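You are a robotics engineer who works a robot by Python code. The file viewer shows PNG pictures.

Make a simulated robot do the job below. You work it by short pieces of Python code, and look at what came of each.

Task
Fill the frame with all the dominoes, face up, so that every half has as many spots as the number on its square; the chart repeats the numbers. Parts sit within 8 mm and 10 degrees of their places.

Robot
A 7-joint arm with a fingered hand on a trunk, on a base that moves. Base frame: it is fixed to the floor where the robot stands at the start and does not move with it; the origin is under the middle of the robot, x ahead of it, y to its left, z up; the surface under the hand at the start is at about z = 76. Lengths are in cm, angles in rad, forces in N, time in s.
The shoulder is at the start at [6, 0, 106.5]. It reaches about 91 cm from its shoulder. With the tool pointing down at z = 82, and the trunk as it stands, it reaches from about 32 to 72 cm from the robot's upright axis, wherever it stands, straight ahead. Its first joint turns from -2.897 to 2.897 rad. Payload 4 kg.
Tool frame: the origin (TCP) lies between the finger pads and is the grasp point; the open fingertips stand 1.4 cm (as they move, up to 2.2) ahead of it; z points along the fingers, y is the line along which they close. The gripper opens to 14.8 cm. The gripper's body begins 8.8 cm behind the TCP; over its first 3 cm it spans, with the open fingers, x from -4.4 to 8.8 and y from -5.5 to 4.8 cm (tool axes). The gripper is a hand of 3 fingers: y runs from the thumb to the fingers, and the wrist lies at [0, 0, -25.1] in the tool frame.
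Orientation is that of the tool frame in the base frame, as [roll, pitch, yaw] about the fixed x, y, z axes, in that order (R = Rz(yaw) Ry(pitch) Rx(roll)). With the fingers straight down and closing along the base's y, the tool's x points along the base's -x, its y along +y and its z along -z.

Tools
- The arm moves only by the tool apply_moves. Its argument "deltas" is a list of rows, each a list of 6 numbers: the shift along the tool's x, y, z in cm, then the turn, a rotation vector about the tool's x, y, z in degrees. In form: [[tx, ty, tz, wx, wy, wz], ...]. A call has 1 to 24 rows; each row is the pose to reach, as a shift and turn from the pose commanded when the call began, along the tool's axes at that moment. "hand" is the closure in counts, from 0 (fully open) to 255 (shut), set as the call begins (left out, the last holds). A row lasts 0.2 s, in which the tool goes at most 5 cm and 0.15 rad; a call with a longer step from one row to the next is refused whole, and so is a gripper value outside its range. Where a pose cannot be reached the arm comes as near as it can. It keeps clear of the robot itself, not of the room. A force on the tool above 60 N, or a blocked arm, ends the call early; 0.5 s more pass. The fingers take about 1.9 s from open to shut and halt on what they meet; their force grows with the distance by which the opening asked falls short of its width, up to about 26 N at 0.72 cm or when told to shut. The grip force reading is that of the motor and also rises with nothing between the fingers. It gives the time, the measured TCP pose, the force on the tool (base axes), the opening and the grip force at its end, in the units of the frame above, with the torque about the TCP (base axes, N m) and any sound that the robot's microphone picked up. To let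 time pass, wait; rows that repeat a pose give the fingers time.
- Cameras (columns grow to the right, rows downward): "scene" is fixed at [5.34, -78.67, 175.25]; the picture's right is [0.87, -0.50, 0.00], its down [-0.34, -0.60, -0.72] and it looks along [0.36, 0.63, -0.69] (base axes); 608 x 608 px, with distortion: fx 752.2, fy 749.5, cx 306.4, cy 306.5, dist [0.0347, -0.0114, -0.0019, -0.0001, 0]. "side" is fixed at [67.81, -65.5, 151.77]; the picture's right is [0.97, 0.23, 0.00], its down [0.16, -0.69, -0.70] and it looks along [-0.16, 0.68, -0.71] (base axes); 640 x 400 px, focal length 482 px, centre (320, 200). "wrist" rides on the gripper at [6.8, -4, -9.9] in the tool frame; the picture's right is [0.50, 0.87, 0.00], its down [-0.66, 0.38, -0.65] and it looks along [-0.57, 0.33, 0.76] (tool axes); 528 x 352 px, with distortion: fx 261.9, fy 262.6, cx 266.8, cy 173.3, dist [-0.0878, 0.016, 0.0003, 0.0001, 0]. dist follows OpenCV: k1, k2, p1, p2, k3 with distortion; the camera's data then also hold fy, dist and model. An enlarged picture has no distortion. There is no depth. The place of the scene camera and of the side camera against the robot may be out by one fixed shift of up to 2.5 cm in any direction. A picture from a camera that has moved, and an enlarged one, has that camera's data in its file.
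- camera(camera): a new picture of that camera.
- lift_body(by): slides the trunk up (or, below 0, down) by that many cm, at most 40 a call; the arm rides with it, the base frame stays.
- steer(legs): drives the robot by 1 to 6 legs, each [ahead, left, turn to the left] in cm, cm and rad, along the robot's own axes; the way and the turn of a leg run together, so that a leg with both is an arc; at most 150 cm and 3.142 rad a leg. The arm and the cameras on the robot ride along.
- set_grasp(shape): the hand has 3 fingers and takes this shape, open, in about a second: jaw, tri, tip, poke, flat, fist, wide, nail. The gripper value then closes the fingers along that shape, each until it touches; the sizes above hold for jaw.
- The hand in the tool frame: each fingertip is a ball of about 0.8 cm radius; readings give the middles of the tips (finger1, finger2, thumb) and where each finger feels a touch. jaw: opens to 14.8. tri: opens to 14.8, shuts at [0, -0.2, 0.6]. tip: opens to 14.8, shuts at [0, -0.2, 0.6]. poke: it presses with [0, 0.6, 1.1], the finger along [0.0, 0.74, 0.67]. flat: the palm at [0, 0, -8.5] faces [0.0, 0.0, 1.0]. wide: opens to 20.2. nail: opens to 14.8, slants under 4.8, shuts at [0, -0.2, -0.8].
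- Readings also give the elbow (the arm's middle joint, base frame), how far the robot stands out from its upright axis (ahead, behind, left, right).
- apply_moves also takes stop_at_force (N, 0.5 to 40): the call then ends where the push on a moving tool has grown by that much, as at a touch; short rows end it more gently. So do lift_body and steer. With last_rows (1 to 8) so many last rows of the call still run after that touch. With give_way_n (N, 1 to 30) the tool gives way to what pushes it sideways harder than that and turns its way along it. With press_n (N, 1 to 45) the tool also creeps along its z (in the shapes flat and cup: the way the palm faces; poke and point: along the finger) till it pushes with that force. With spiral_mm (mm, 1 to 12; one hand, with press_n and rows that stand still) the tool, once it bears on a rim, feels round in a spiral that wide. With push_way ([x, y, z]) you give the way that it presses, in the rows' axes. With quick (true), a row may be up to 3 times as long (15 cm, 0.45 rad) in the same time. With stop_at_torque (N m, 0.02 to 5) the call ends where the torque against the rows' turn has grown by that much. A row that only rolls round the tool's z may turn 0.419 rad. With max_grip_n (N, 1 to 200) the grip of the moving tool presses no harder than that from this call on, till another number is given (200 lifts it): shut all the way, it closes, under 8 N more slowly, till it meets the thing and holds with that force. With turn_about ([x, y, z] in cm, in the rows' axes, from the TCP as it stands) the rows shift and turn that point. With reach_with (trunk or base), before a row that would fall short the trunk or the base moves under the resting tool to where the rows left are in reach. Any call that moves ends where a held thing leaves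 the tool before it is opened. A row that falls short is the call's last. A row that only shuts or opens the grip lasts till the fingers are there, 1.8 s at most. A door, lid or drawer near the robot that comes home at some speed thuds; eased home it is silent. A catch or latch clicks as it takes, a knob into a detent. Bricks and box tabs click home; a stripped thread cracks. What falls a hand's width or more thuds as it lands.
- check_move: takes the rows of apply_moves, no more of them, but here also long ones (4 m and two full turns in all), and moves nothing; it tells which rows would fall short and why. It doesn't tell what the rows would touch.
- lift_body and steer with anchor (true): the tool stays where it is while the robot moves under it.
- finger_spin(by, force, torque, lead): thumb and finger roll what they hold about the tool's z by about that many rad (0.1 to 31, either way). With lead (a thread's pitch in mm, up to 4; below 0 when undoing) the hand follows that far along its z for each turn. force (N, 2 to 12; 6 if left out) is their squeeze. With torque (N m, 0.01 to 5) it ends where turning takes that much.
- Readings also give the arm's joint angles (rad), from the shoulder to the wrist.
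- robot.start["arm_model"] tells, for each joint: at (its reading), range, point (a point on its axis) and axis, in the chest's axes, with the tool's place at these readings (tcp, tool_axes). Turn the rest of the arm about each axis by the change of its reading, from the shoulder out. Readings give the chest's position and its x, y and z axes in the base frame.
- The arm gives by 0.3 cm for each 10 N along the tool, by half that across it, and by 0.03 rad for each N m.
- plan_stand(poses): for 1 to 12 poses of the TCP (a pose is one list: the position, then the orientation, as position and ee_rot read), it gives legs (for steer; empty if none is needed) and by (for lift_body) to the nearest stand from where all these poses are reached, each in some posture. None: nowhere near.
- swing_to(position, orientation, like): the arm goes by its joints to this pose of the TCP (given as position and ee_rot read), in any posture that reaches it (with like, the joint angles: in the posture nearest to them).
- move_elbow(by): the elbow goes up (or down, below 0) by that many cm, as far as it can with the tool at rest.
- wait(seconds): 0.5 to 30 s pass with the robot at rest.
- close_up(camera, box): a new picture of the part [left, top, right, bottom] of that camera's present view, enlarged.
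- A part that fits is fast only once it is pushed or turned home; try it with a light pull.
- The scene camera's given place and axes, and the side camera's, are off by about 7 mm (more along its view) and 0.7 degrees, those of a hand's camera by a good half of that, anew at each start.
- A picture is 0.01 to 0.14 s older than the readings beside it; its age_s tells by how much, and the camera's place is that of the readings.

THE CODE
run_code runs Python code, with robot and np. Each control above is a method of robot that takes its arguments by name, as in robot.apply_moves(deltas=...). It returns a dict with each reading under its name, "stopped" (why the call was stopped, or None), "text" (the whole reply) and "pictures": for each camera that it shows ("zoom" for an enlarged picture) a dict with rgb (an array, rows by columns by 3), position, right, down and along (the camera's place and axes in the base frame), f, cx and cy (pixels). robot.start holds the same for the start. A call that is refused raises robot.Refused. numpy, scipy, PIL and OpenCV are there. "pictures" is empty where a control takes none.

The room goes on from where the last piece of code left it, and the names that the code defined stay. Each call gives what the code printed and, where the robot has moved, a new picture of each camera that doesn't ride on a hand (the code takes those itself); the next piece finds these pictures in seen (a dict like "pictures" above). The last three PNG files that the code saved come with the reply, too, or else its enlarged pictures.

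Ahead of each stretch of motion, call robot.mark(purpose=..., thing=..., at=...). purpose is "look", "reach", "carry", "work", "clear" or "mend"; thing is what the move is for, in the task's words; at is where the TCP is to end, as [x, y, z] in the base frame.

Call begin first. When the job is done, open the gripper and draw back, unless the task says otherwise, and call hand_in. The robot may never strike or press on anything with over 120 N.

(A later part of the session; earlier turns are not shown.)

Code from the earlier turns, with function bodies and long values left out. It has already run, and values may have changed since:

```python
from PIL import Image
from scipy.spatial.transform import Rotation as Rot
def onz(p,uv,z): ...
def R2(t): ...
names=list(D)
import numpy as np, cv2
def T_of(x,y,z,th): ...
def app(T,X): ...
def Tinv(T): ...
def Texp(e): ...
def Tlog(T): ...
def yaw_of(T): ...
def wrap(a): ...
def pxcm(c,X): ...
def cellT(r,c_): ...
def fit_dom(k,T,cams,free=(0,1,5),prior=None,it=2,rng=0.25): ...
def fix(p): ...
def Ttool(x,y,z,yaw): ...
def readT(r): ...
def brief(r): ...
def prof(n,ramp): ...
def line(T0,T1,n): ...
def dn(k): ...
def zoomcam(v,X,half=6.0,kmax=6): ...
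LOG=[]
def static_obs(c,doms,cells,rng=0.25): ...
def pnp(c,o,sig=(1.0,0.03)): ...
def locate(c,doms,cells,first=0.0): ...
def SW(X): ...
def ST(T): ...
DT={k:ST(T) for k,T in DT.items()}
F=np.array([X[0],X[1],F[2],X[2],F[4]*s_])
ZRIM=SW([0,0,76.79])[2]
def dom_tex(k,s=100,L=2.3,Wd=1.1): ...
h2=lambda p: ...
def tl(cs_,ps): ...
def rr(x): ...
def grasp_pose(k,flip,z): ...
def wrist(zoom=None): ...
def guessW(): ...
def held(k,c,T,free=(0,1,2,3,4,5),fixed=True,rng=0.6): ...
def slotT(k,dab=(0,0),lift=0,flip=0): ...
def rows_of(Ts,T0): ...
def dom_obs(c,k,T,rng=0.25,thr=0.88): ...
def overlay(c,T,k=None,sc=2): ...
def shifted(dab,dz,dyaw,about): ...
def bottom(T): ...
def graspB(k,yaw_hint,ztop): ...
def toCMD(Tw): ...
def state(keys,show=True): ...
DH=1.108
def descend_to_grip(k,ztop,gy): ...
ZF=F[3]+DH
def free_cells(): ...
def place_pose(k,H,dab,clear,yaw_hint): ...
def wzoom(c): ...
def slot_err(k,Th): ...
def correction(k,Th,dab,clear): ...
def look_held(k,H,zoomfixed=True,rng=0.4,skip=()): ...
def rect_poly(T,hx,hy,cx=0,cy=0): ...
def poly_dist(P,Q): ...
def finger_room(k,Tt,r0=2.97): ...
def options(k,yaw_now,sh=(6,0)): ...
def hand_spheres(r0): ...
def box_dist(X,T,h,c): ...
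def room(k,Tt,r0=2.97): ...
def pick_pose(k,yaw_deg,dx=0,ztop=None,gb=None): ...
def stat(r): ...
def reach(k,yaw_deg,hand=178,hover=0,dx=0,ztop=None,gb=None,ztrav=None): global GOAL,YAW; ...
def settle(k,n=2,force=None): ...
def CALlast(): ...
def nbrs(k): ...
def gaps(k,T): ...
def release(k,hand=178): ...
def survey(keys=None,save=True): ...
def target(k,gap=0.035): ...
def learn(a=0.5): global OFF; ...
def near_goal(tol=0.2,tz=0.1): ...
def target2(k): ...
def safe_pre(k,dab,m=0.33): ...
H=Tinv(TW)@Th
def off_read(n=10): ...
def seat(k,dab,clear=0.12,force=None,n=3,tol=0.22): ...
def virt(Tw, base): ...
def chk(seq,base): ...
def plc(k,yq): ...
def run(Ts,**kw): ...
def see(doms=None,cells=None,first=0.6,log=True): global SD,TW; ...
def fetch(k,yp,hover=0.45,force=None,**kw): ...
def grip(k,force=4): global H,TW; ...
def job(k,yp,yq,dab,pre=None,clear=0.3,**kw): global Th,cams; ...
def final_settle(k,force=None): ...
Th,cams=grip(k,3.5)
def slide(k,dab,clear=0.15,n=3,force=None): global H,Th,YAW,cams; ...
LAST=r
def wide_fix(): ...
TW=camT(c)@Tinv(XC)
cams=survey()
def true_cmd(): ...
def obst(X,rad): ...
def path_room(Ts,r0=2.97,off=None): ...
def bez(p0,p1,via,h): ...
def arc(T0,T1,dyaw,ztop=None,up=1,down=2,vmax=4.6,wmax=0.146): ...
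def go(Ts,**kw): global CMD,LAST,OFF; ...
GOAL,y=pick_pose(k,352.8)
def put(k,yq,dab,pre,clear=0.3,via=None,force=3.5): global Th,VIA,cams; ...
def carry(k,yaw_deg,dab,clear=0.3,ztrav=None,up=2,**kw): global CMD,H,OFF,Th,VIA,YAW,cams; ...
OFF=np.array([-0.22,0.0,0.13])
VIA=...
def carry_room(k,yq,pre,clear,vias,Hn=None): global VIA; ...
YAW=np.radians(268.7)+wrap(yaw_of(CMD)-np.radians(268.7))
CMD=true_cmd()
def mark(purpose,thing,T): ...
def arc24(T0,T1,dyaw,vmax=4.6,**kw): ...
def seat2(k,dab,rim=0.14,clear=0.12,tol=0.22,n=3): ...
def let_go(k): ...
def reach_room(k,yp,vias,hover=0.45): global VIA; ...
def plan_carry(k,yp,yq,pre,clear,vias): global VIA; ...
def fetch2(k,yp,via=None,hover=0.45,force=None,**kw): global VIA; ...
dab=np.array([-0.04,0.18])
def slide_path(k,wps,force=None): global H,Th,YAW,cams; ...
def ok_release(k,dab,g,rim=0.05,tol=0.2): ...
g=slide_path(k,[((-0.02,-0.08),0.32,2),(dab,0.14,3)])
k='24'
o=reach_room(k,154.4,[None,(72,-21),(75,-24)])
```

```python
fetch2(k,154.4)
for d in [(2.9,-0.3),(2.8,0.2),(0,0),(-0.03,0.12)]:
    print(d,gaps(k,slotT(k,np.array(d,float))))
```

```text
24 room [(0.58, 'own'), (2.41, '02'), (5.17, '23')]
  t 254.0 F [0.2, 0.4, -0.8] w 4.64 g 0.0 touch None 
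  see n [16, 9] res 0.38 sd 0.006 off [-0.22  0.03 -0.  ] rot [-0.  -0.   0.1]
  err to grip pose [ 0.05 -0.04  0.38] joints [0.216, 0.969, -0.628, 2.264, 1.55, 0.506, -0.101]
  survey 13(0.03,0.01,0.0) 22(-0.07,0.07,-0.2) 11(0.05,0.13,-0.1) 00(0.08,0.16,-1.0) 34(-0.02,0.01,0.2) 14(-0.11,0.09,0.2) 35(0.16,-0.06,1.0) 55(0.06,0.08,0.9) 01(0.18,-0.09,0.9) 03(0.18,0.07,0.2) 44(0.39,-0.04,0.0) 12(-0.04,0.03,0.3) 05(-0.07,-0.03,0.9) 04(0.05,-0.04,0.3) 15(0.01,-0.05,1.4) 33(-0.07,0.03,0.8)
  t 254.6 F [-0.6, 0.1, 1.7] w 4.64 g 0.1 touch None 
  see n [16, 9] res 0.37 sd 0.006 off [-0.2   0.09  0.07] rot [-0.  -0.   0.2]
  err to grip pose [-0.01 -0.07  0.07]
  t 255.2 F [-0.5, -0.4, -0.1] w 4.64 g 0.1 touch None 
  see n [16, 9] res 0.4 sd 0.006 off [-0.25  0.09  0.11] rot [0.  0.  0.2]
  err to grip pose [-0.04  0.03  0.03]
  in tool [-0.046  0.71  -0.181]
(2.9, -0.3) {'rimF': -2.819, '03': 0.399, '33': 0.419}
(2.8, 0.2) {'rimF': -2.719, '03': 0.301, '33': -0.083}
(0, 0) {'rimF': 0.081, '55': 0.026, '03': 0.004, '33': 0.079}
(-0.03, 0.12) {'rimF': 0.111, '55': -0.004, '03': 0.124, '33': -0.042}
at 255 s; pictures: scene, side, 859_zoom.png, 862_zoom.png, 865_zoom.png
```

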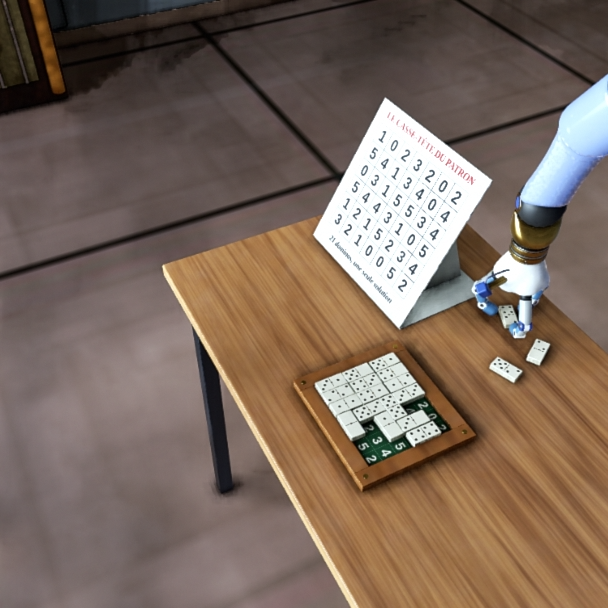

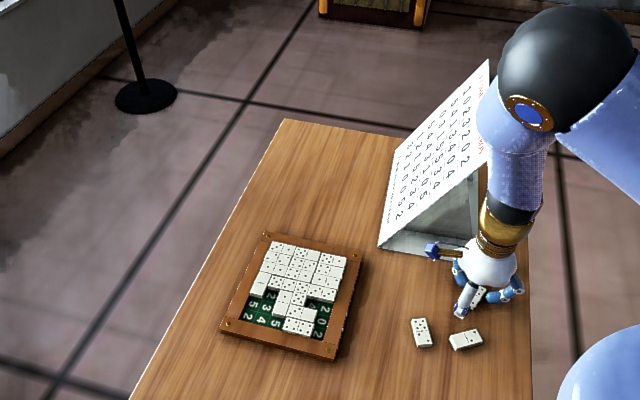

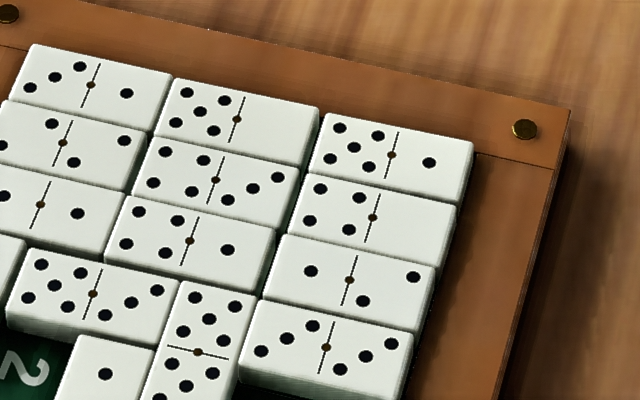

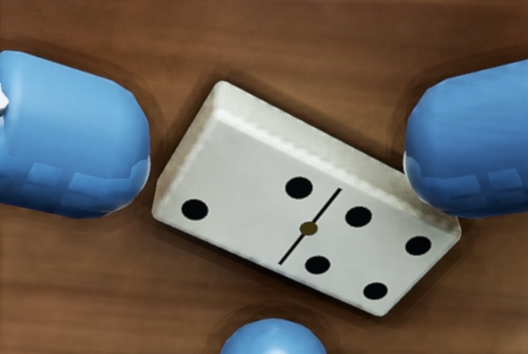

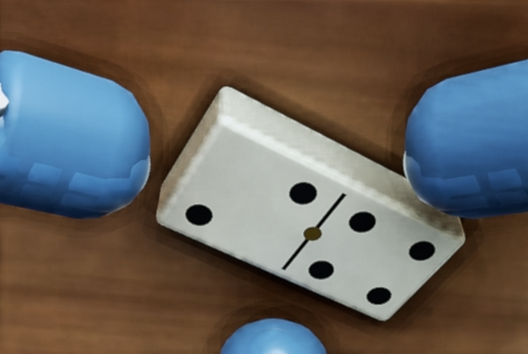

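```python
def put2(k,yq,pre,clear,via=None,force=3.5):
    global Th,cams,VIA
    Th,cams=grip(k,force)
    if H[2,3]>-0.25 or not LAST.get('touch') or None in LAST['touch']: print('CHECK grip'); return False
    VIA=via
    try: carry(k,yq,np.array(pre,float),clear)
    finally: VIA=None
    return True
put2(k,267.6,(2.85,-0.25),0.45)
```

```text
t 257.0 F [0.2, -1.3, 0.0] w 2.59 g 3.6 touch [[1.11, 1.01, 0.01], [-1.32, 1.16, 0.08], [0.05, -1.63, -0.13]] 
  see n [6] res 0.12 sd 0.064 off [-0.38  0.03  0.14] rot [0.1 0.  0.1]
held 24 [5, 5, 3] 4.19 W [ 83.266 -12.736  77.372] yaw 64.81 tilt [1.67 0.15] | in tool [-0.046  0.709 -0.243] 89.8
CHECK grip
at 257 s; pictures: scene, side, 871_zoom.png, 872_zoom.png, 873_zoom.png
```

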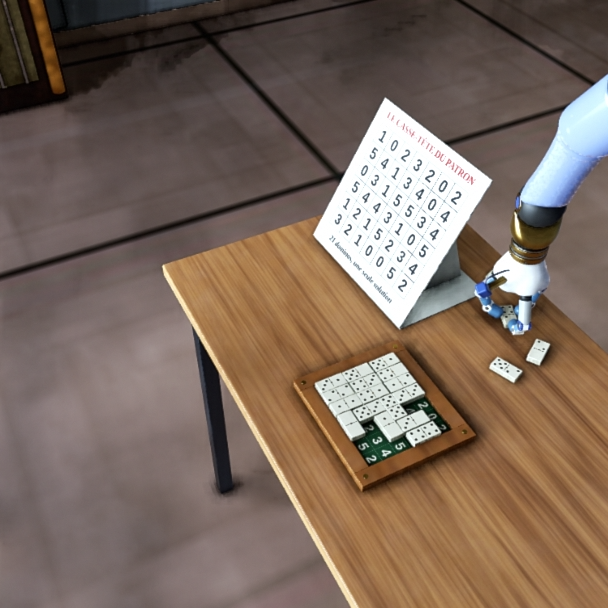

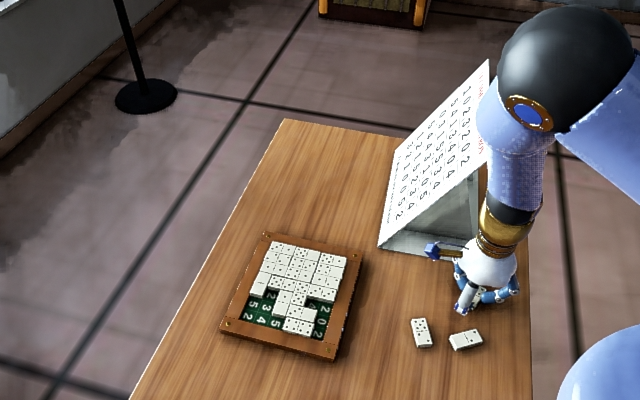

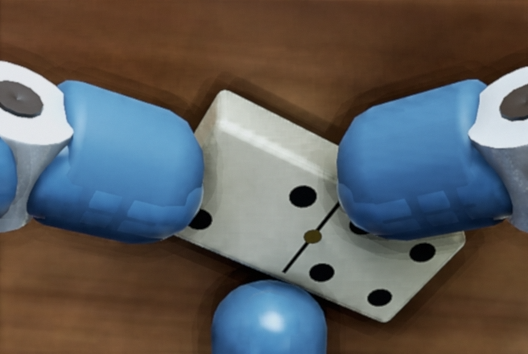

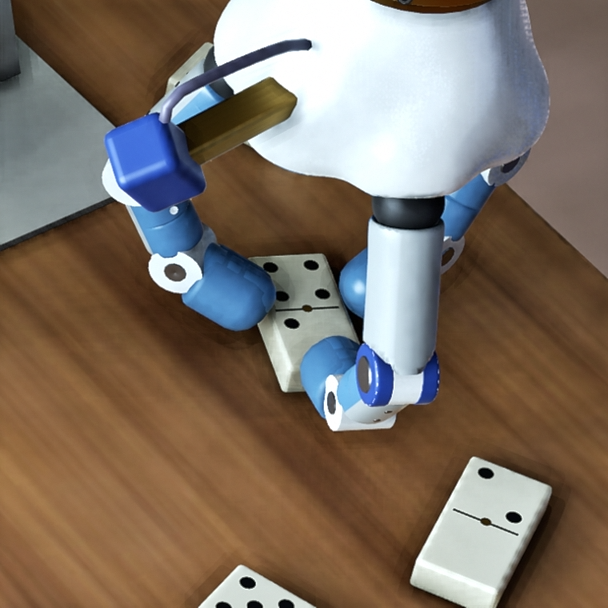

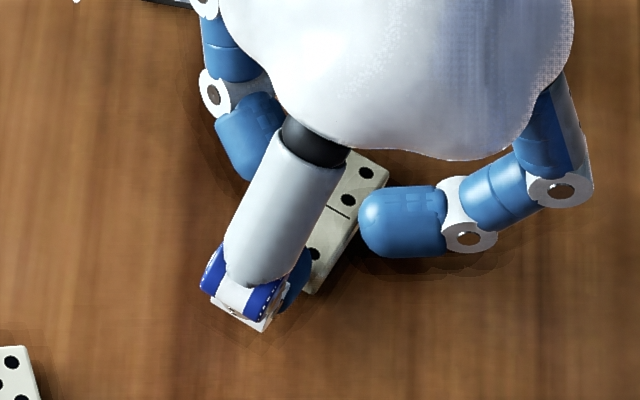

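```python
T_,n_,e_=fit_dom(k,Th,[cams[0]],free=(0,1,2,5)); print((Tinv(TW)@T_)[:3,3].round(3),n_,e_)
T_2,n_,e_=fit_dom(k,Th,[cams[0]],free=(0,1,2,3,4,5)); print((Tinv(TW)@T_2)[:3,3].round(3),n_,e_)
T_3,n_,e_=fit_dom(k,Th,cams[1:],free=(0,1,2,5)); print(T_3[:3,3].round(3),n_,e_, T_[:3,3].round(3))
print(LAST['fingertips'],LAST['position'],LOG[-2][1]['position'])
```

```text
[ 0.011  0.665 -0.346] [5] 1.9052028414185913
[-0.078  0.732 -0.212] [5] 1.3796108238156715
[ 83.268 -12.728  77.35 ] [5, 3] 1.92952332644731 [ 83.196 -12.751  77.476]
[[1.78, 0.93, -0.78], [-1.96, 1.04, -0.8], [-0.05, -2.16, -0.94]] [83.13, -13.48, 76.93] [83.14, -13.48, 76.96]
at 257 s; pictures: none, as the robot has not moved
```

```python
H=Tinv(TW)@T_3; H[2,3]=-0.27; print(H.round(3))
carry(k,267.6,np.array([2.85,-0.25]),0.45)
```

```text
[[ 0.001  1.    -0.025 -0.044]
 [ 1.    -0.001  0.015  0.716]
 [ 0.015 -0.025 -1.    -0.27 ]
 [ 0.     0.     0.     1.   ]]
STOPPED stopped in row 7: the held thing left the tool; the commanded pose is now the measured one [79.37, -14.83, 80.77] None
  t 258.8 F [-1.3, 0.1, -0.5] w 2.04 g 3.8 touch None 
Traceback (most recent call last):
  File "code101", line 2, in <module>
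    carry(k,267.6,np.array([2.85,-0.25]),0.45)
    ~~~~~^^^^^^^^^^^^^^^^^^^^^^^^^^^^^^^^^^^^^
  File "code71", line 22, in carry
    YAW=y; stat(r); print('  joints',r['joint angles'],r['fingertips'])
           ~~~~^^^
RuntimeError: stopped
at 259 s; pictures: scene, side
```

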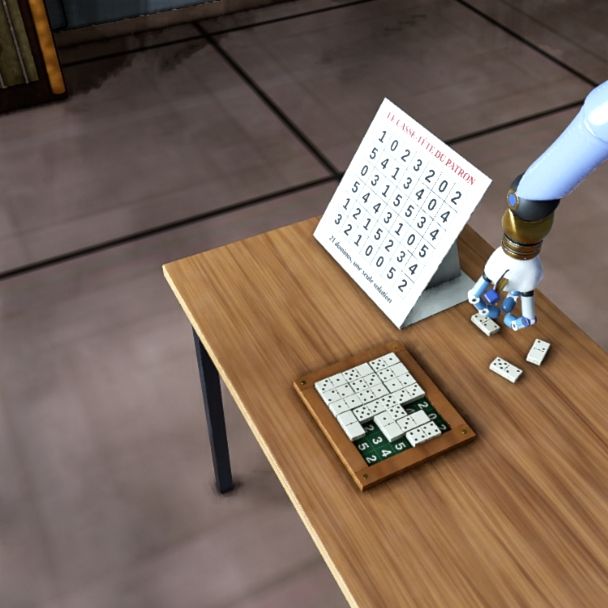

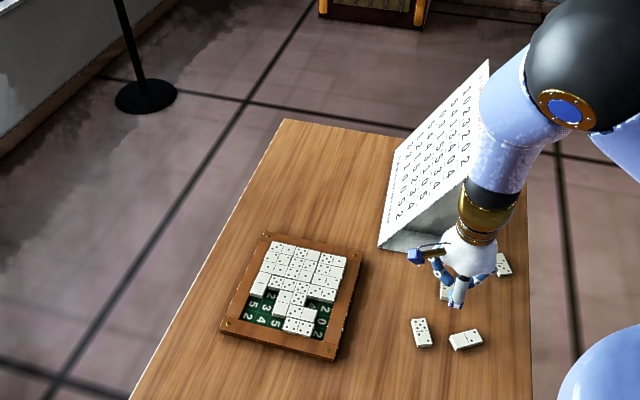

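```python
YAW=np.radians(180)+wrap(yaw_of(CMD)-np.radians(180)); print(np.degrees(YAW))
z1=zoomcam('side',np.array([79,-13,77.3]),7); z2=zoomcam('scene',np.array([79,-13,77.3]),7)
w=wrist(); Image.fromarray(w['rgb']).save('a.png'); Image.fromarray(z1['rgb']).save('b.png'); Image.fromarray(z2['rgb']).save('c.png')
print(LAST['text'])
```

```text
176.35640934126738
time_s: 258.8
position: [79.37, -14.83, 80.77]
ee_rot: [3.141, 0.0, 3.078]
contact_force: [-1.3, 0.1, -0.5]
torque: [0.0, -0.01, -0.02]
grip_width: 2.04
grasp_force: 3.8
shape: nail
fingertips: [[1.17, 0.73, -1.03], [-1.27, 0.86, -1.03], [0.0, -1.87, -0.94]]
joint angles: [0.096, 0.88, -0.67, 2.231, 1.3, 0.518, -0.152]
elbow: [79.08, -32.3, 133.17]
joints allow a turn about the tool's z of: [3.142, -5.061]
trunk travel left (down, up): [-57.7, 1.3]
robot x, y, heading: [112.79, -36.15, -3.101]
stands out: [42.4, 32.7, 31.8, 28.9]
chest position: [112.85, -35.8, 114.16]
chest axes: [[-0.9993, -0.0363, 0.0001], [0.0363, -0.9993, 0.0001], [0.0001, 0.0001, 1.0]]
stopped in row 7: the held thing left the tool; the commanded pose is now the measured one
at 260 s; pictures: a.png, b.png, c.png
```

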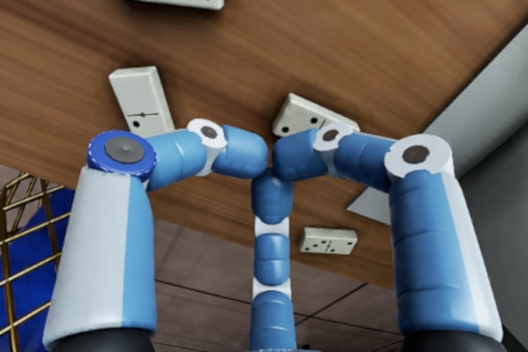

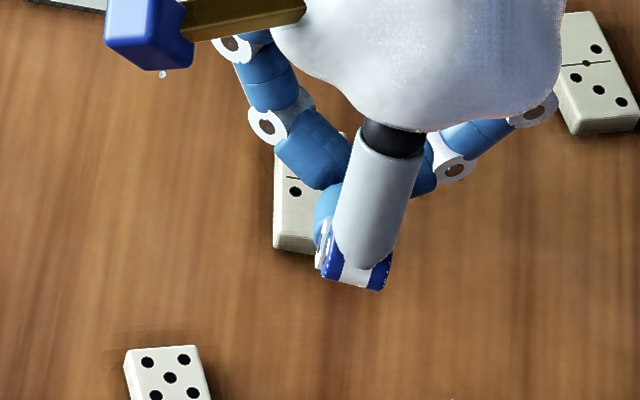

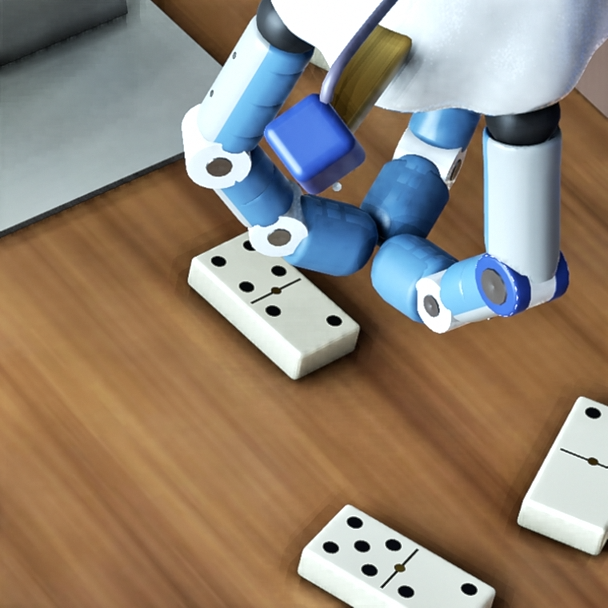

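```python
pc=onz(z2,(276,290),77.31); p2=onz(z2,(303,315),77.31); print(pc,p2)
th=np.arctan2(pc[1]-p2[1],pc[0]-p2[0])   # x axis points to the 4
T,*rest_=fit_dom('24',T_of(pc[0],pc[1],77.31,th),[z2],rng=0.4); print(T[:3,3].round(2),np.degrees(yaw_of(T)).round(1),rest_)
DT['24']=T
Tp,y=pick_pose('24',190)[:2]; print(np.degrees(y),Tp[:3,3].round(2),room('24',Tp))
CMD=true_cmd()
print(F,ZRIM,ZF,DH if 'DH' in globals() else None)
def sprof(n,ra):
    t=(np.arange(n)+0.5); v=np.minimum(1,np.minimum(t/ra,(n-t)/ra)); v=0.5-0.5*np.cos(np.pi*v); return np.cumsum(v)/v.sum()
def need_z(k,Tdom,m=0.7):
    P=bottom(Tdom)[:,:2]; z=76.2+0.9
    for q in names:
        if q==k: continue
        if np.linalg.norm(DT[q][:2,3]-Tdom[:2,3])<7:
            S=np.array([[a,b,0] for a in np.linspace(-2.4,2.4,7) for b in(-1.2,0,1.2)]); X=app(Tdom,S); X[:,2]=DT[q][2,3]-0.3
            if box_dist(X,DT[q],[2.4,1.2,0.55],[0,0,-0.55]).min()<m: z=max(z,DT[q][2,3]+0.45)
    ab=(P-np.array(F[:2]))@R2(F[2])
    if (abs(ab[:,0]).min()<7.5+3.2+m) and (abs(ab[:,1]).min()<8.7+3.2+m): z=max(z,ZRIM+0.5)
    return z
def soft_path(k,T0,T1,dyaw,Hk,via=None,N=24,up=1,down=2,ra=5,z_end=None):
    n=N-up-down; h=np.r_[np.zeros(up),sprof(n,ra),np.ones(down)]; g=np.r_[np.zeros(up),sprof(n,ra*0.7),np.ones(down)]
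    p0,p1=T0[:3,3],T1[:3,3]; xy=bez(p0[:2],p1[:2],via,h); R0_=T0[:3,:3]
    Rres=Rot.from_matrix(T1[:3,:3]@(Rot.from_rotvec([0,0,dyaw]).as_matrix()@R0_).T).as_rotvec(); Ts=[]; zr=[]
    for i in range(N):
        T=np.eye(4); T[:3,:3]=Rot.from_rotvec(Rres*g[i]).as_matrix()@Rot.from_rotvec([0,0,dyaw*g[i]]).as_matrix()@R0_
        T[:3,3]=*xy[i],p0[2]; Ts.append(T); Tw=T.copy(); Tw[:3,3]+=OFF; Td=Tw@Hk
        zr.append(p0[2]+need_z(k,Td)-(Td[2,3]-1.108))
    zr=np.array(zr); I=np.arange(N)
    zr=np.maximum(zr,np.r_[zr[1:],zr[-1]]); zr=np.maximum.accumulate(zr)           # one row early, and no dips
    z=np.array([(zr-0.3*np.maximum(I-i,0))[i:].max() for i in I]); z=np.maximum.accumulate(z)
    cap=p0[2]+np.array([0.25,0.7,1.2,1.7,2.2]+[9]*(N-5)); short=(zr-np.minimum(z,cap))[up+2:].max(); z=np.minimum(z,cap)
    if down:
        zt=max(z[N-down-1],p1[2]); z[N-down-1]=zt
        for j in range(down): z[N-down+j]=zt+(p1[2]-zt)*(0.5-0.5*np.cos((j+1)/down*np.pi))
    for T,zz in zip(Ts,z): T[2,3]=zz
    st=np.array([Tlog(Tinv(a)@b) for a,b in zip([T0]+Ts[:-1],Ts)])
    print('  path: step',np.linalg.norm(st[:,:3],axis=1).max().round(2),np.linalg.norm(st[:,3:],axis=1).max().round(3),'short',round(short,2),'room',round(path_room(Ts),2),'z',(z-p0[2]).round(1))
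    return Ts
def carry2(k,yq,pre,clear,via=None,N=24,**kw):
    global YAW,H,Th,cams,OFF
    y0=np.radians(yq); Tp=place_pose(k,H,np.array(pre,float),clear,y0); y=y0+wrap(yaw_of(Tp)-y0); assert abs(y-y0)<0.3
    Tg=toCMD(Tp); Ts=soft_path(k,CMD,Tg,y-YAW,H,via,N,**kw); ya=YAW; Ta=CMD.copy()
    mark('carry',dn(k),Tg); r=run(Ts)
    if r['stopped']:
        YAW=ya+wrap(yaw_of(CMD)-yaw_of(Ta)); print('STOP',r['stopped'],r['grip_width'],r.get('touch')); return False
    YAW=y; stat(r); Th,c,cams=look_held(k,H); H=Tinv(TW)@Th; print('  gaps',gaps(k,Th)); return True
Hn=Tinv(Tp)@DT['24']; Tq=place_pose('24',Hn,np.array([2.85,-0.25]),0.45,np.radians(267.6))
_=soft_path('24',toCMD(Tp),toCMD(Tq),np.radians(267.6)-y,Hn)
```

```text
[ 78.63771061 -12.06015177  77.31      ] [ 78.66939018 -13.25008201  77.31      ]
[ 78.62 -12.07  77.31] 92.3 [[8], 0.43043920515963796]
182.31094685032244 [ 78.64 -12.75  77.1 ] [(0.58, 'own'), (3.07, 'chart'), (3.32, '02')]
14 [-0.043 -0.029  0.26 ] [ 0.07 -0.08  0.31] 0.028
[ 5.19661557e+01 -1.91945489e+01 -4.22231840e-02  7.74068756e+01
  2.48101189e+00] 77.90075965947142 78.51487555588739 1.108
  path: step 1.32 0.085 short 0.0 room 1.9 z [0.2 0.7 0.9 0.9 0.9 0.9 0.9 0.9 0.9 0.9 1.  1.3 1.6 1.9 2.2 2.5 2.8 2.8
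 2.8 2.8 2.8 2.8 2.4 1.9]
at 260 s; pictures: scene, side
```

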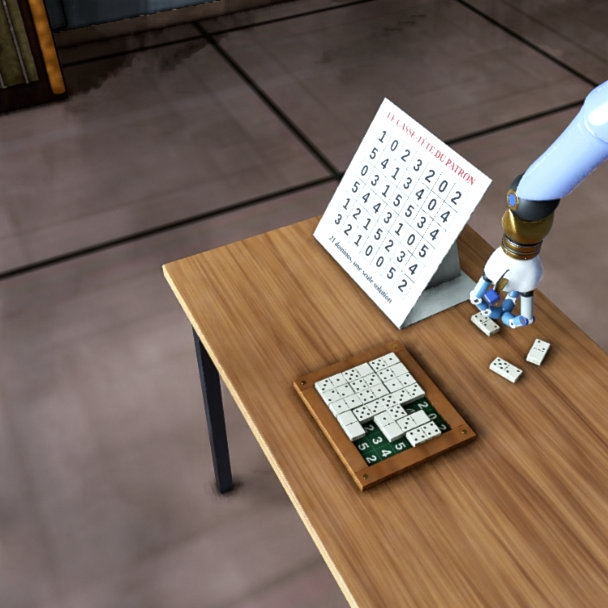

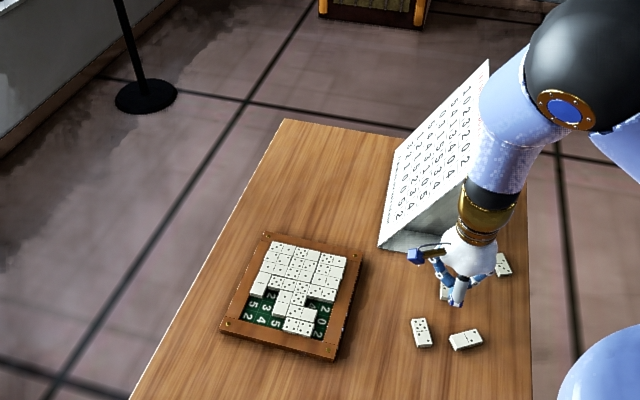

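```python
r_=robot.camera(camera='wrist'); print({a:r_[a] for a in r_ if a in('position','ee_rot','fingertips','grip_width','grasp_force')})
if 'fingertips' in r_: LAST['fingertips']=r_['fingertips']
CMD=readT(LAST); CMD=true_cmd(); print(CMD[:3,3].round(2))
```

```text
{}
14 [-0.043 -0.029  0.26 ] [ 0.07 -0.08  0.31] 0.028
[ 79.41 -14.86  80.51]
at 260 s; pictures: scene, side
```

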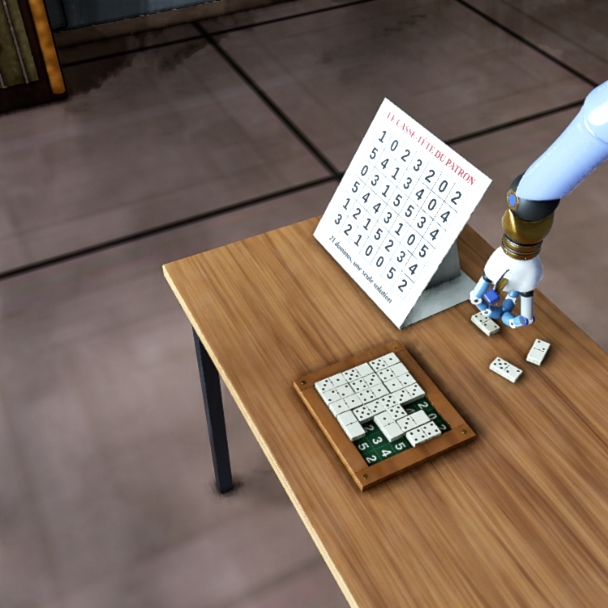

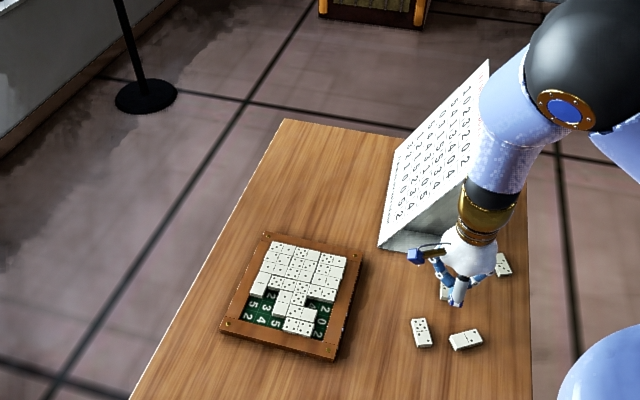

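```python
CMD[:3,3]=LAST['position']; YAW=np.radians(180)+wrap(yaw_of(CMD)-np.radians(180))
ZTOP=-0.225; GB=0.73
def fetch3(k,yp,via=None,hover=0.45,force=None,surv=True,**kw):
    global VIA
    VIA=via
    try: c=reach(k,yp,hover=hover,**kw)
    finally: VIA=None
    learn(0.3)
    if SD.max()>0.05: raise RuntimeError('poor fix')
    if surv: survey()
    settle(k,force=force); e=(Tinv(TW)@GOAL)[:3,3]
    if abs(e[:2]).max()>0.2 or abs(e[2])>0.03: settle(k,1)
    print('  in tool',(Tinv(TW)@DT[k])[:3,3].round(3))
MEND=True
try: fetch3('24',182.3,surv=False,ztrav=CMD[2,3])
finally: MEND=False
```

```text
24 room [(0.62, 'own'), (3.11, 'chart'), (3.28, '02')]
  t 260.8 F [-0.3, -0.1, 0.1] w 4.66 g 0.1 touch None 
  see n [12, 9] res 0.4 sd 0.006 off [-0.24 -0.04 -0.03] rot [-0.  -0.3  0.1]
  err to grip pose [0.03 0.06 0.37] joints [0.192, 0.979, -0.599, 2.136, 1.342, 0.499, -0.304]
  t 261.4 F [-0.4, -0.7, 0.6] w 4.66 g 0.1 touch None 
  see n 12 res 0.56 sd 0.024 off [-0.21 -0.07  0.  ] rot [ 0.1 -0.2  0.1]
  err to grip pose [0.03 0.03 0.03]
  t 261.8 F [0.4, 0.2, 0.6] w 4.66 g 0.1 touch None 
  see n 12 res 0.43 sd 0.023 off [-0.13 -0.01  0.  ] rot [ 0.2 -0.1  0.1]
  err to grip pose [ 0.09 -0.06 -0.  ]
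  in tool [ 0.083  0.673 -0.224]
at 262 s; pictures: scene, side, 915_zoom.png
```

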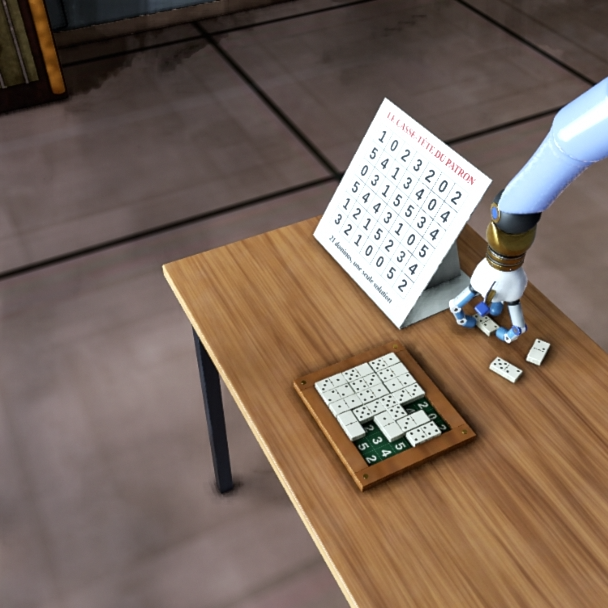

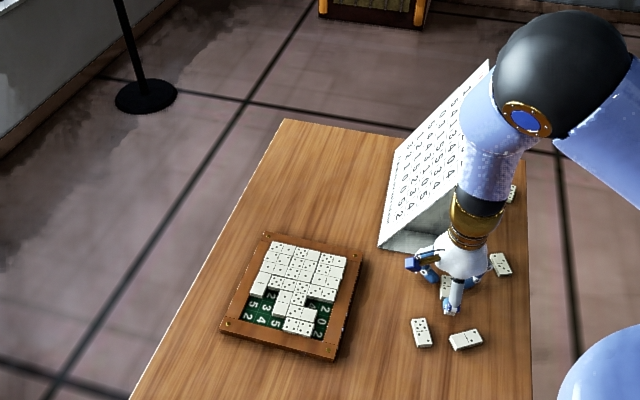

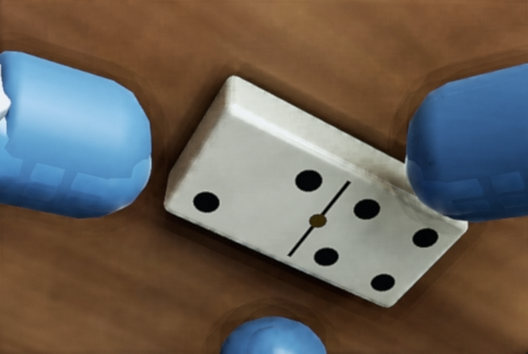

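```python
k='24'
Th,cams=grip(k,4.0)
if H[2,3]>-0.25 or not LAST.get('touch') or None in LAST['touch']: print('CHECK grip')
else: carry2(k,267.6,(2.85,-0.25),0.45)
```

```text
t 263.6 F [-0.1, 0.2, 0.3] w 2.6 g 4.2 touch [[1.29, 1.2, -0.06], [-1.15, 1.04, -0.01], [-0.28, -1.67, -0.17]] 
  see n [4] res 0.08 sd 0.022 off [-0.18 -0.03  0.05] rot [-0.1 -0.2  0. ]
held 24 [5, 3, 3] 2.25 W [ 78.585 -12.014  77.351] yaw 91.88 tilt [-0.38  0.82] | in tool [ 0.111  0.728 -0.265] 90.54
  path: step 1.32 0.086 short 0.0 room 1.88 z [0.2 0.7 0.8 0.8 0.8 0.8 0.8 0.8 0.8 0.8 0.9 1.2 1.5 1.8 2.1 2.4 2.7 2.7
 2.7 2.7 2.7 2.7 2.3 1.9]
STOPPED stopped in row 10: the held thing left the tool; the commanded pose is now the measured one [73.92, -15.38, 77.84] [[1.31, 1.07, -0.02], [-1.09, 0.89, -0.11], None]
STOP stopped in row 10: the held thing left the tool; the commanded pose is now the measured one 2.58 [[1.31, 1.07, -0.02], [-1.09, 0.89, -0.11], None]
at 266 s; pictures: scene, side, 925_zoom.png, 926_zoom.png, 927_zoom.png
```

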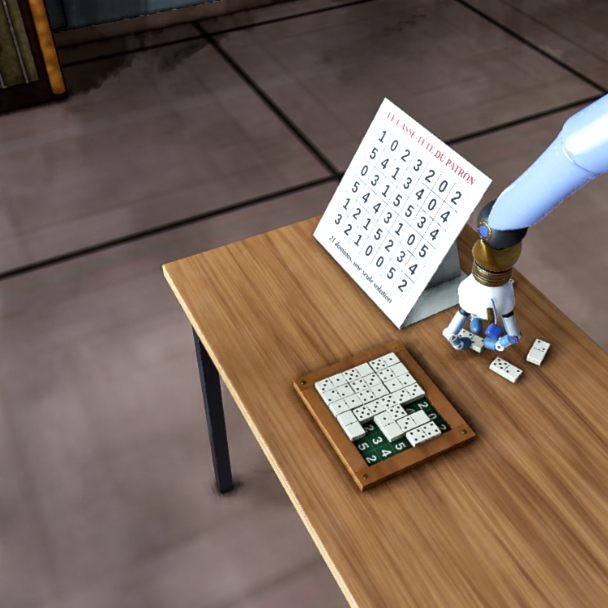

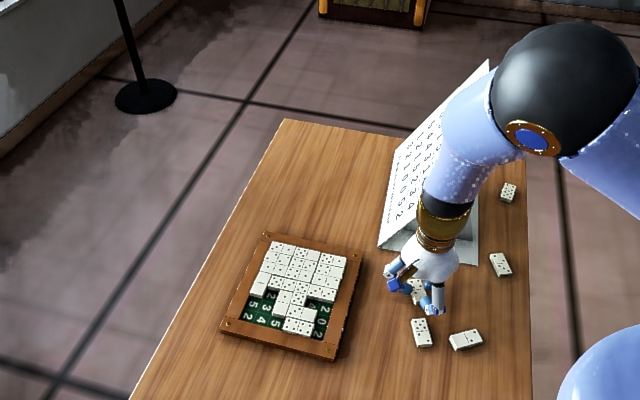

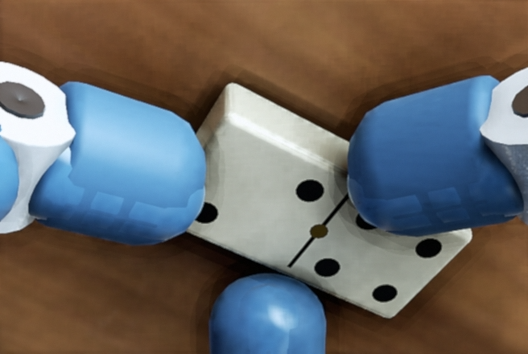

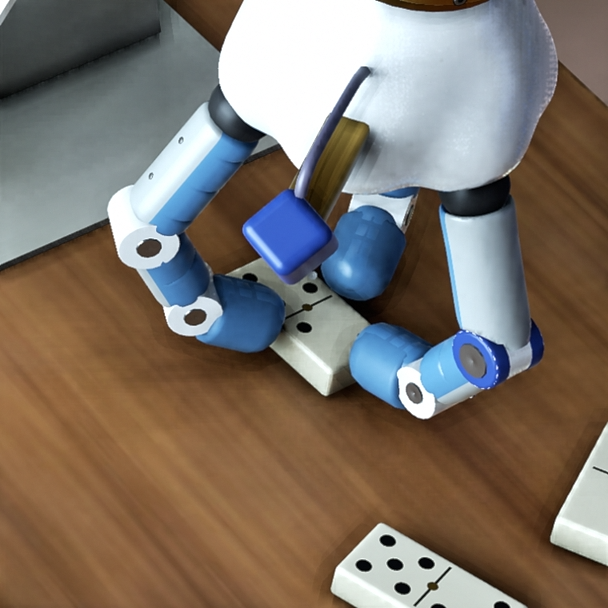

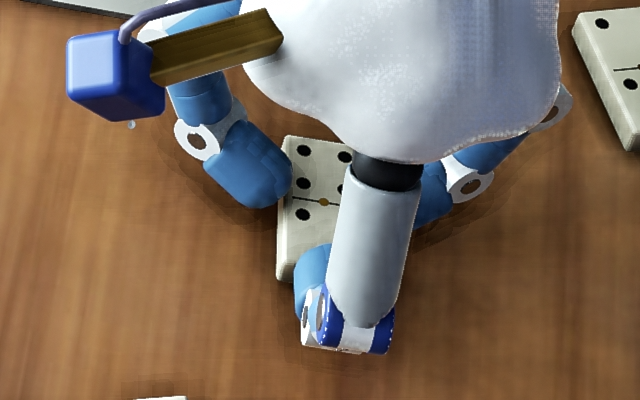

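```python
print(LAST['fingertips'])
CMD=true_cmd(); YAW=np.radians(200)+wrap(yaw_of(CMD)-np.radians(200))
Th,c,cams=look_held(k,H); print((Tinv(TW)@Th).round(3))
Image.fromarray(overlay(cams[0],[(Th,(255,0,0))]) if False else cams[0]['rgb']).save('a.png')
for i,c_ in enumerate(cams[1:]): Image.fromarray(c_['rgb']).save('bc'[i]+'.png')
```

```text
[[1.87, 1.04, -0.86], [-1.78, 0.82, -0.79], [-0.03, -2.07, -0.95]]
14 [-0.12  -0.034  0.045] [0.01 0.   0.24] 0.021
  see n 17 res 0.23 sd 0.012 off [-0.31  0.05  0.17] rot [0.  0.  0.3]
held 24 [5, 3, 5] 1.55 W [ 73.28  -14.659  78.148] yaw 112.92 tilt [-1.41  0.07] | in tool [ 0.104  0.775 -0.185] 94.38
  slot d [16.169  7.912] ang -64.66 bottom z [-0.419 -0.366 -0.315 -0.368] tips clear -0.628
[[-0.076  0.997  0.021  0.104]
 [ 0.997  0.076  0.007  0.775]
 [ 0.005  0.022 -1.    -0.185]
 [ 0.     0.     0.     1.   ]]
at 274 s; pictures: scene, side, a.png, b.png, c.png
```

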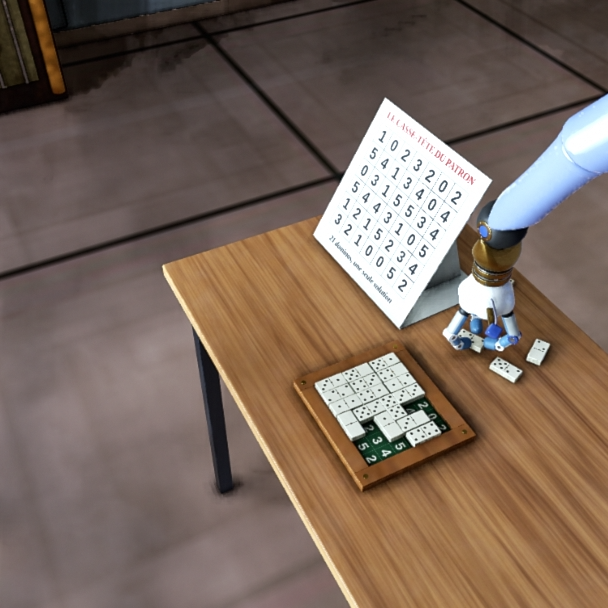

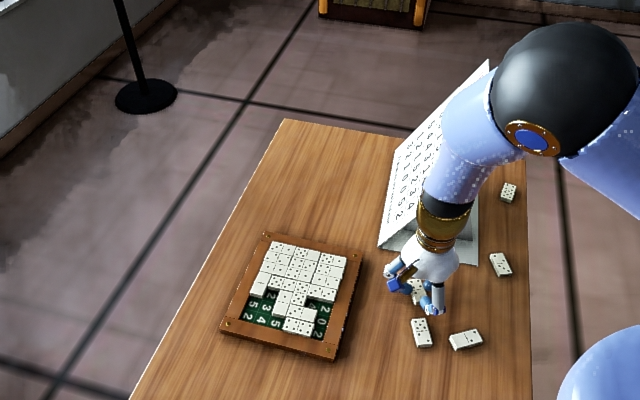

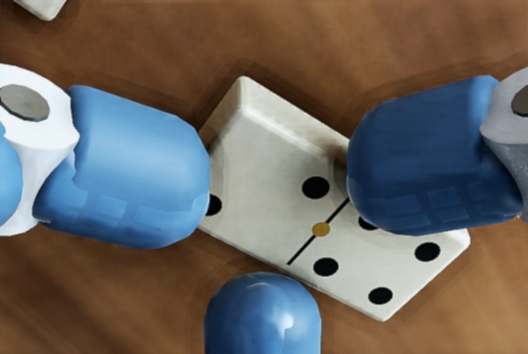

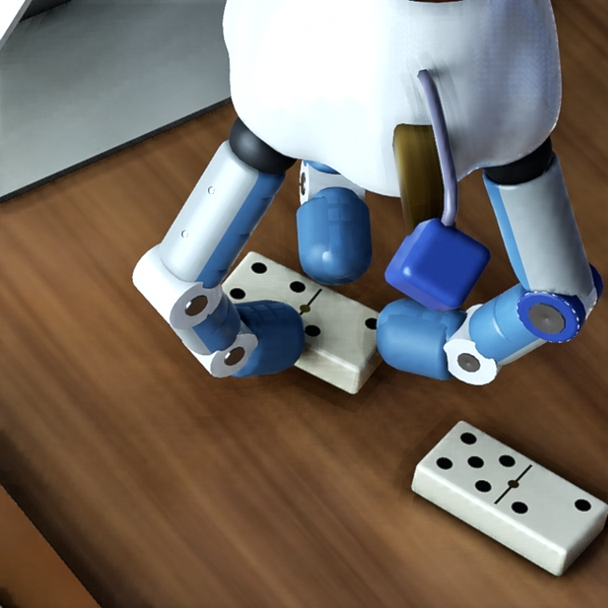

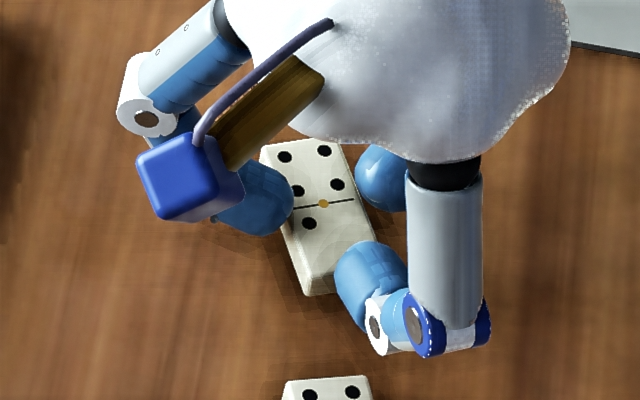

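```python
MEND=True
try:
    Tg=CMD.copy(); Tg[2,3]-=(Th[2,3]-77.31)-0.02
    mark('mend',dn(k),Tg); r=go(line(CMD,Tg,3)); print(r['stopped'],r['grip_width'],r.get('touch'),r['contact_force'])
    r=go([CMD.copy()],hand=178); stat(r)
finally: MEND=False
Tg=(TW.copy()); guess=T_of(Th[0,3],Th[1,3],77.31,yaw_of(Th))
z1=zoomcam('side',guess[:3,3],6); z2=zoomcam('scene',guess[:3,3],6)
T,*rest_=fit_dom(k,guess,[z1,z2],rng=0.4); print(T[:3,3].round(2),np.degrees(yaw_of(T)).round(1),rest_); DT[k]=T
c=see(); print((Tinv(TW)@DT[k]).round(3))
```

```text
None 2.59 [[1.22, 1.08, 0.07], [-1.09, 0.84, -0.12], None] [-0.8, -0.2, 0.4]
  t 277.1 F [-0.1, -0.5, -0.3] w 4.63 g 0.0 touch None 
[ 73.27 -14.49  77.31] 114.5 [[8, 9], 0.7223063398260059]
  see n 25 res 0.36 sd 0.003 off [-0.29  0.14  0.07] rot [0.1 0.  0.3]
[[-0.049  0.999 -0.     0.096]
 [ 0.999  0.049 -0.004  0.867]
 [-0.004 -0.    -1.    -0.27 ]
 [ 0.     0.     0.     1.   ]]
at 277 s; pictures: scene, side, 952_zoom.png, 953_zoom.png
```

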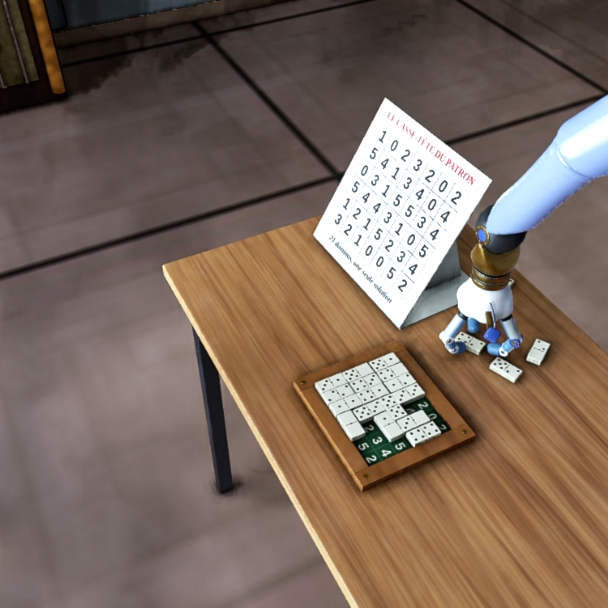

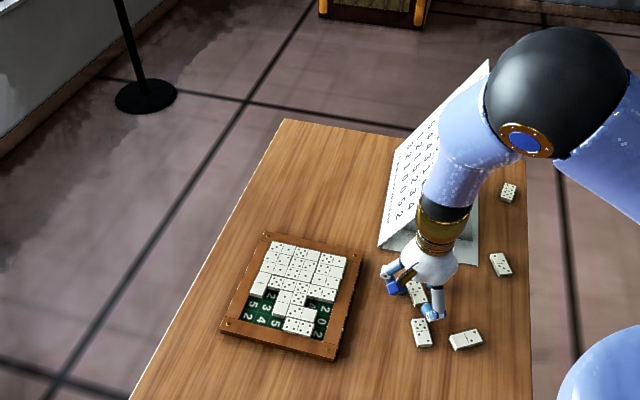

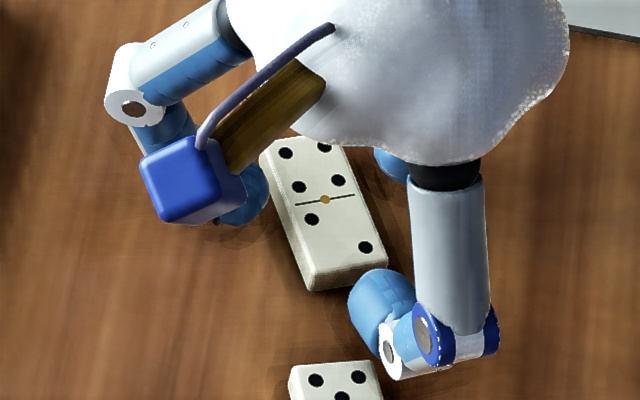

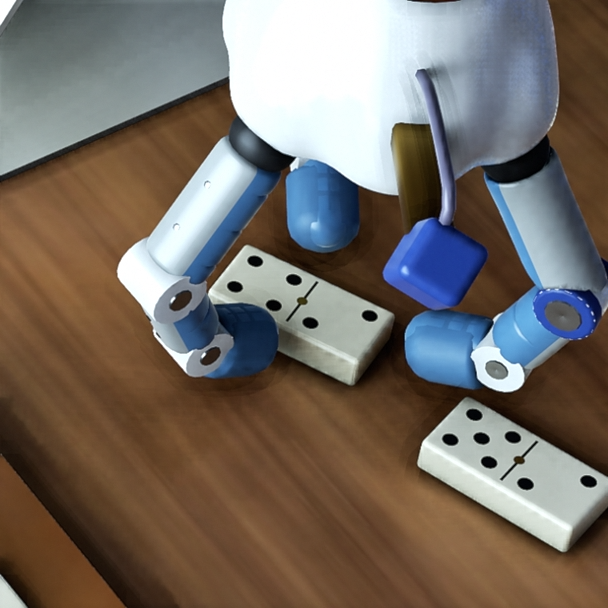

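```python
ZTOP=-0.255; GB=0.70
GOAL,y=pick_pose(k,204.5)[:2]; print(room(k,GOAL))
MEND=True
try: settle(k,1)
finally: MEND=False
YAW=np.radians(204)+wrap(yaw_of(CMD)-np.radians(204))
print((Tinv(TW)@DT[k]).round(3))
```

```text
[(0.44, '25'), (0.58, 'own'), (3.5, 'chart')]
  t 277.6 F [0.0, 0.4, -0.5] w 4.71 g 0.1 touch None 
  see n 24 res 0.44 sd 0.004 off [-0.33  0.05  0.13] rot [0.1 0.  0.3]
  err to grip pose [-0.08  0.07  0.07]
[[-0.049  0.999 -0.001 -0.117]
 [ 0.999  0.049 -0.005  0.766]
 [-0.005 -0.001 -1.    -0.191]
 [ 0.     0.     0.     1.   ]]
at 278 s; pictures: scene, side
```

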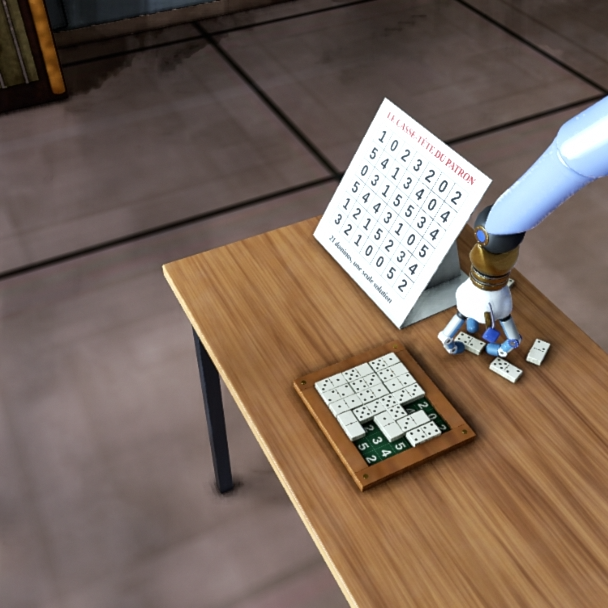

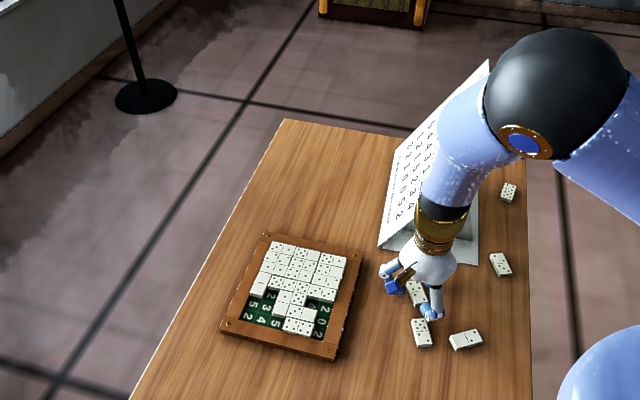

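```python
def settle_full(k,n=1):
    global YAW
    Tg=CMD.copy(); Tg[:3,3]+=GOAL[:3,3]-TW[:3,3]; dy=wrap(yaw_of(GOAL)-yaw_of(TW))
    Tg[:3,:3]=Rot.from_rotvec([0,0,dy]).as_matrix()@Tg[:3,:3]; YAW+=dy
    mark('reach',dn(k),Tg); r=go(line(CMD,Tg,n)); stat(r); see()
    Hh=Tinv(TW)@DT[k]; print('  in tool',Hh[:3,3].round(3),'yaw err',round(np.degrees(wrap(yaw_of(GOAL)-yaw_of(TW))),2)); return Hh
MEND=True
try: Hh=settle_full(k)
finally: MEND=False
```

```text
t 278.2 F [0.1, -0.6, 0.4] w 4.71 g 0.1 touch None 
  see n 23 res 0.31 sd 0.004 off [-0.3   0.06  0.16] rot [ 0.  -0.   0.2]
  in tool [ 0.039  0.704 -0.232] yaw err 0.06
at 278 s; pictures: scene, side
```

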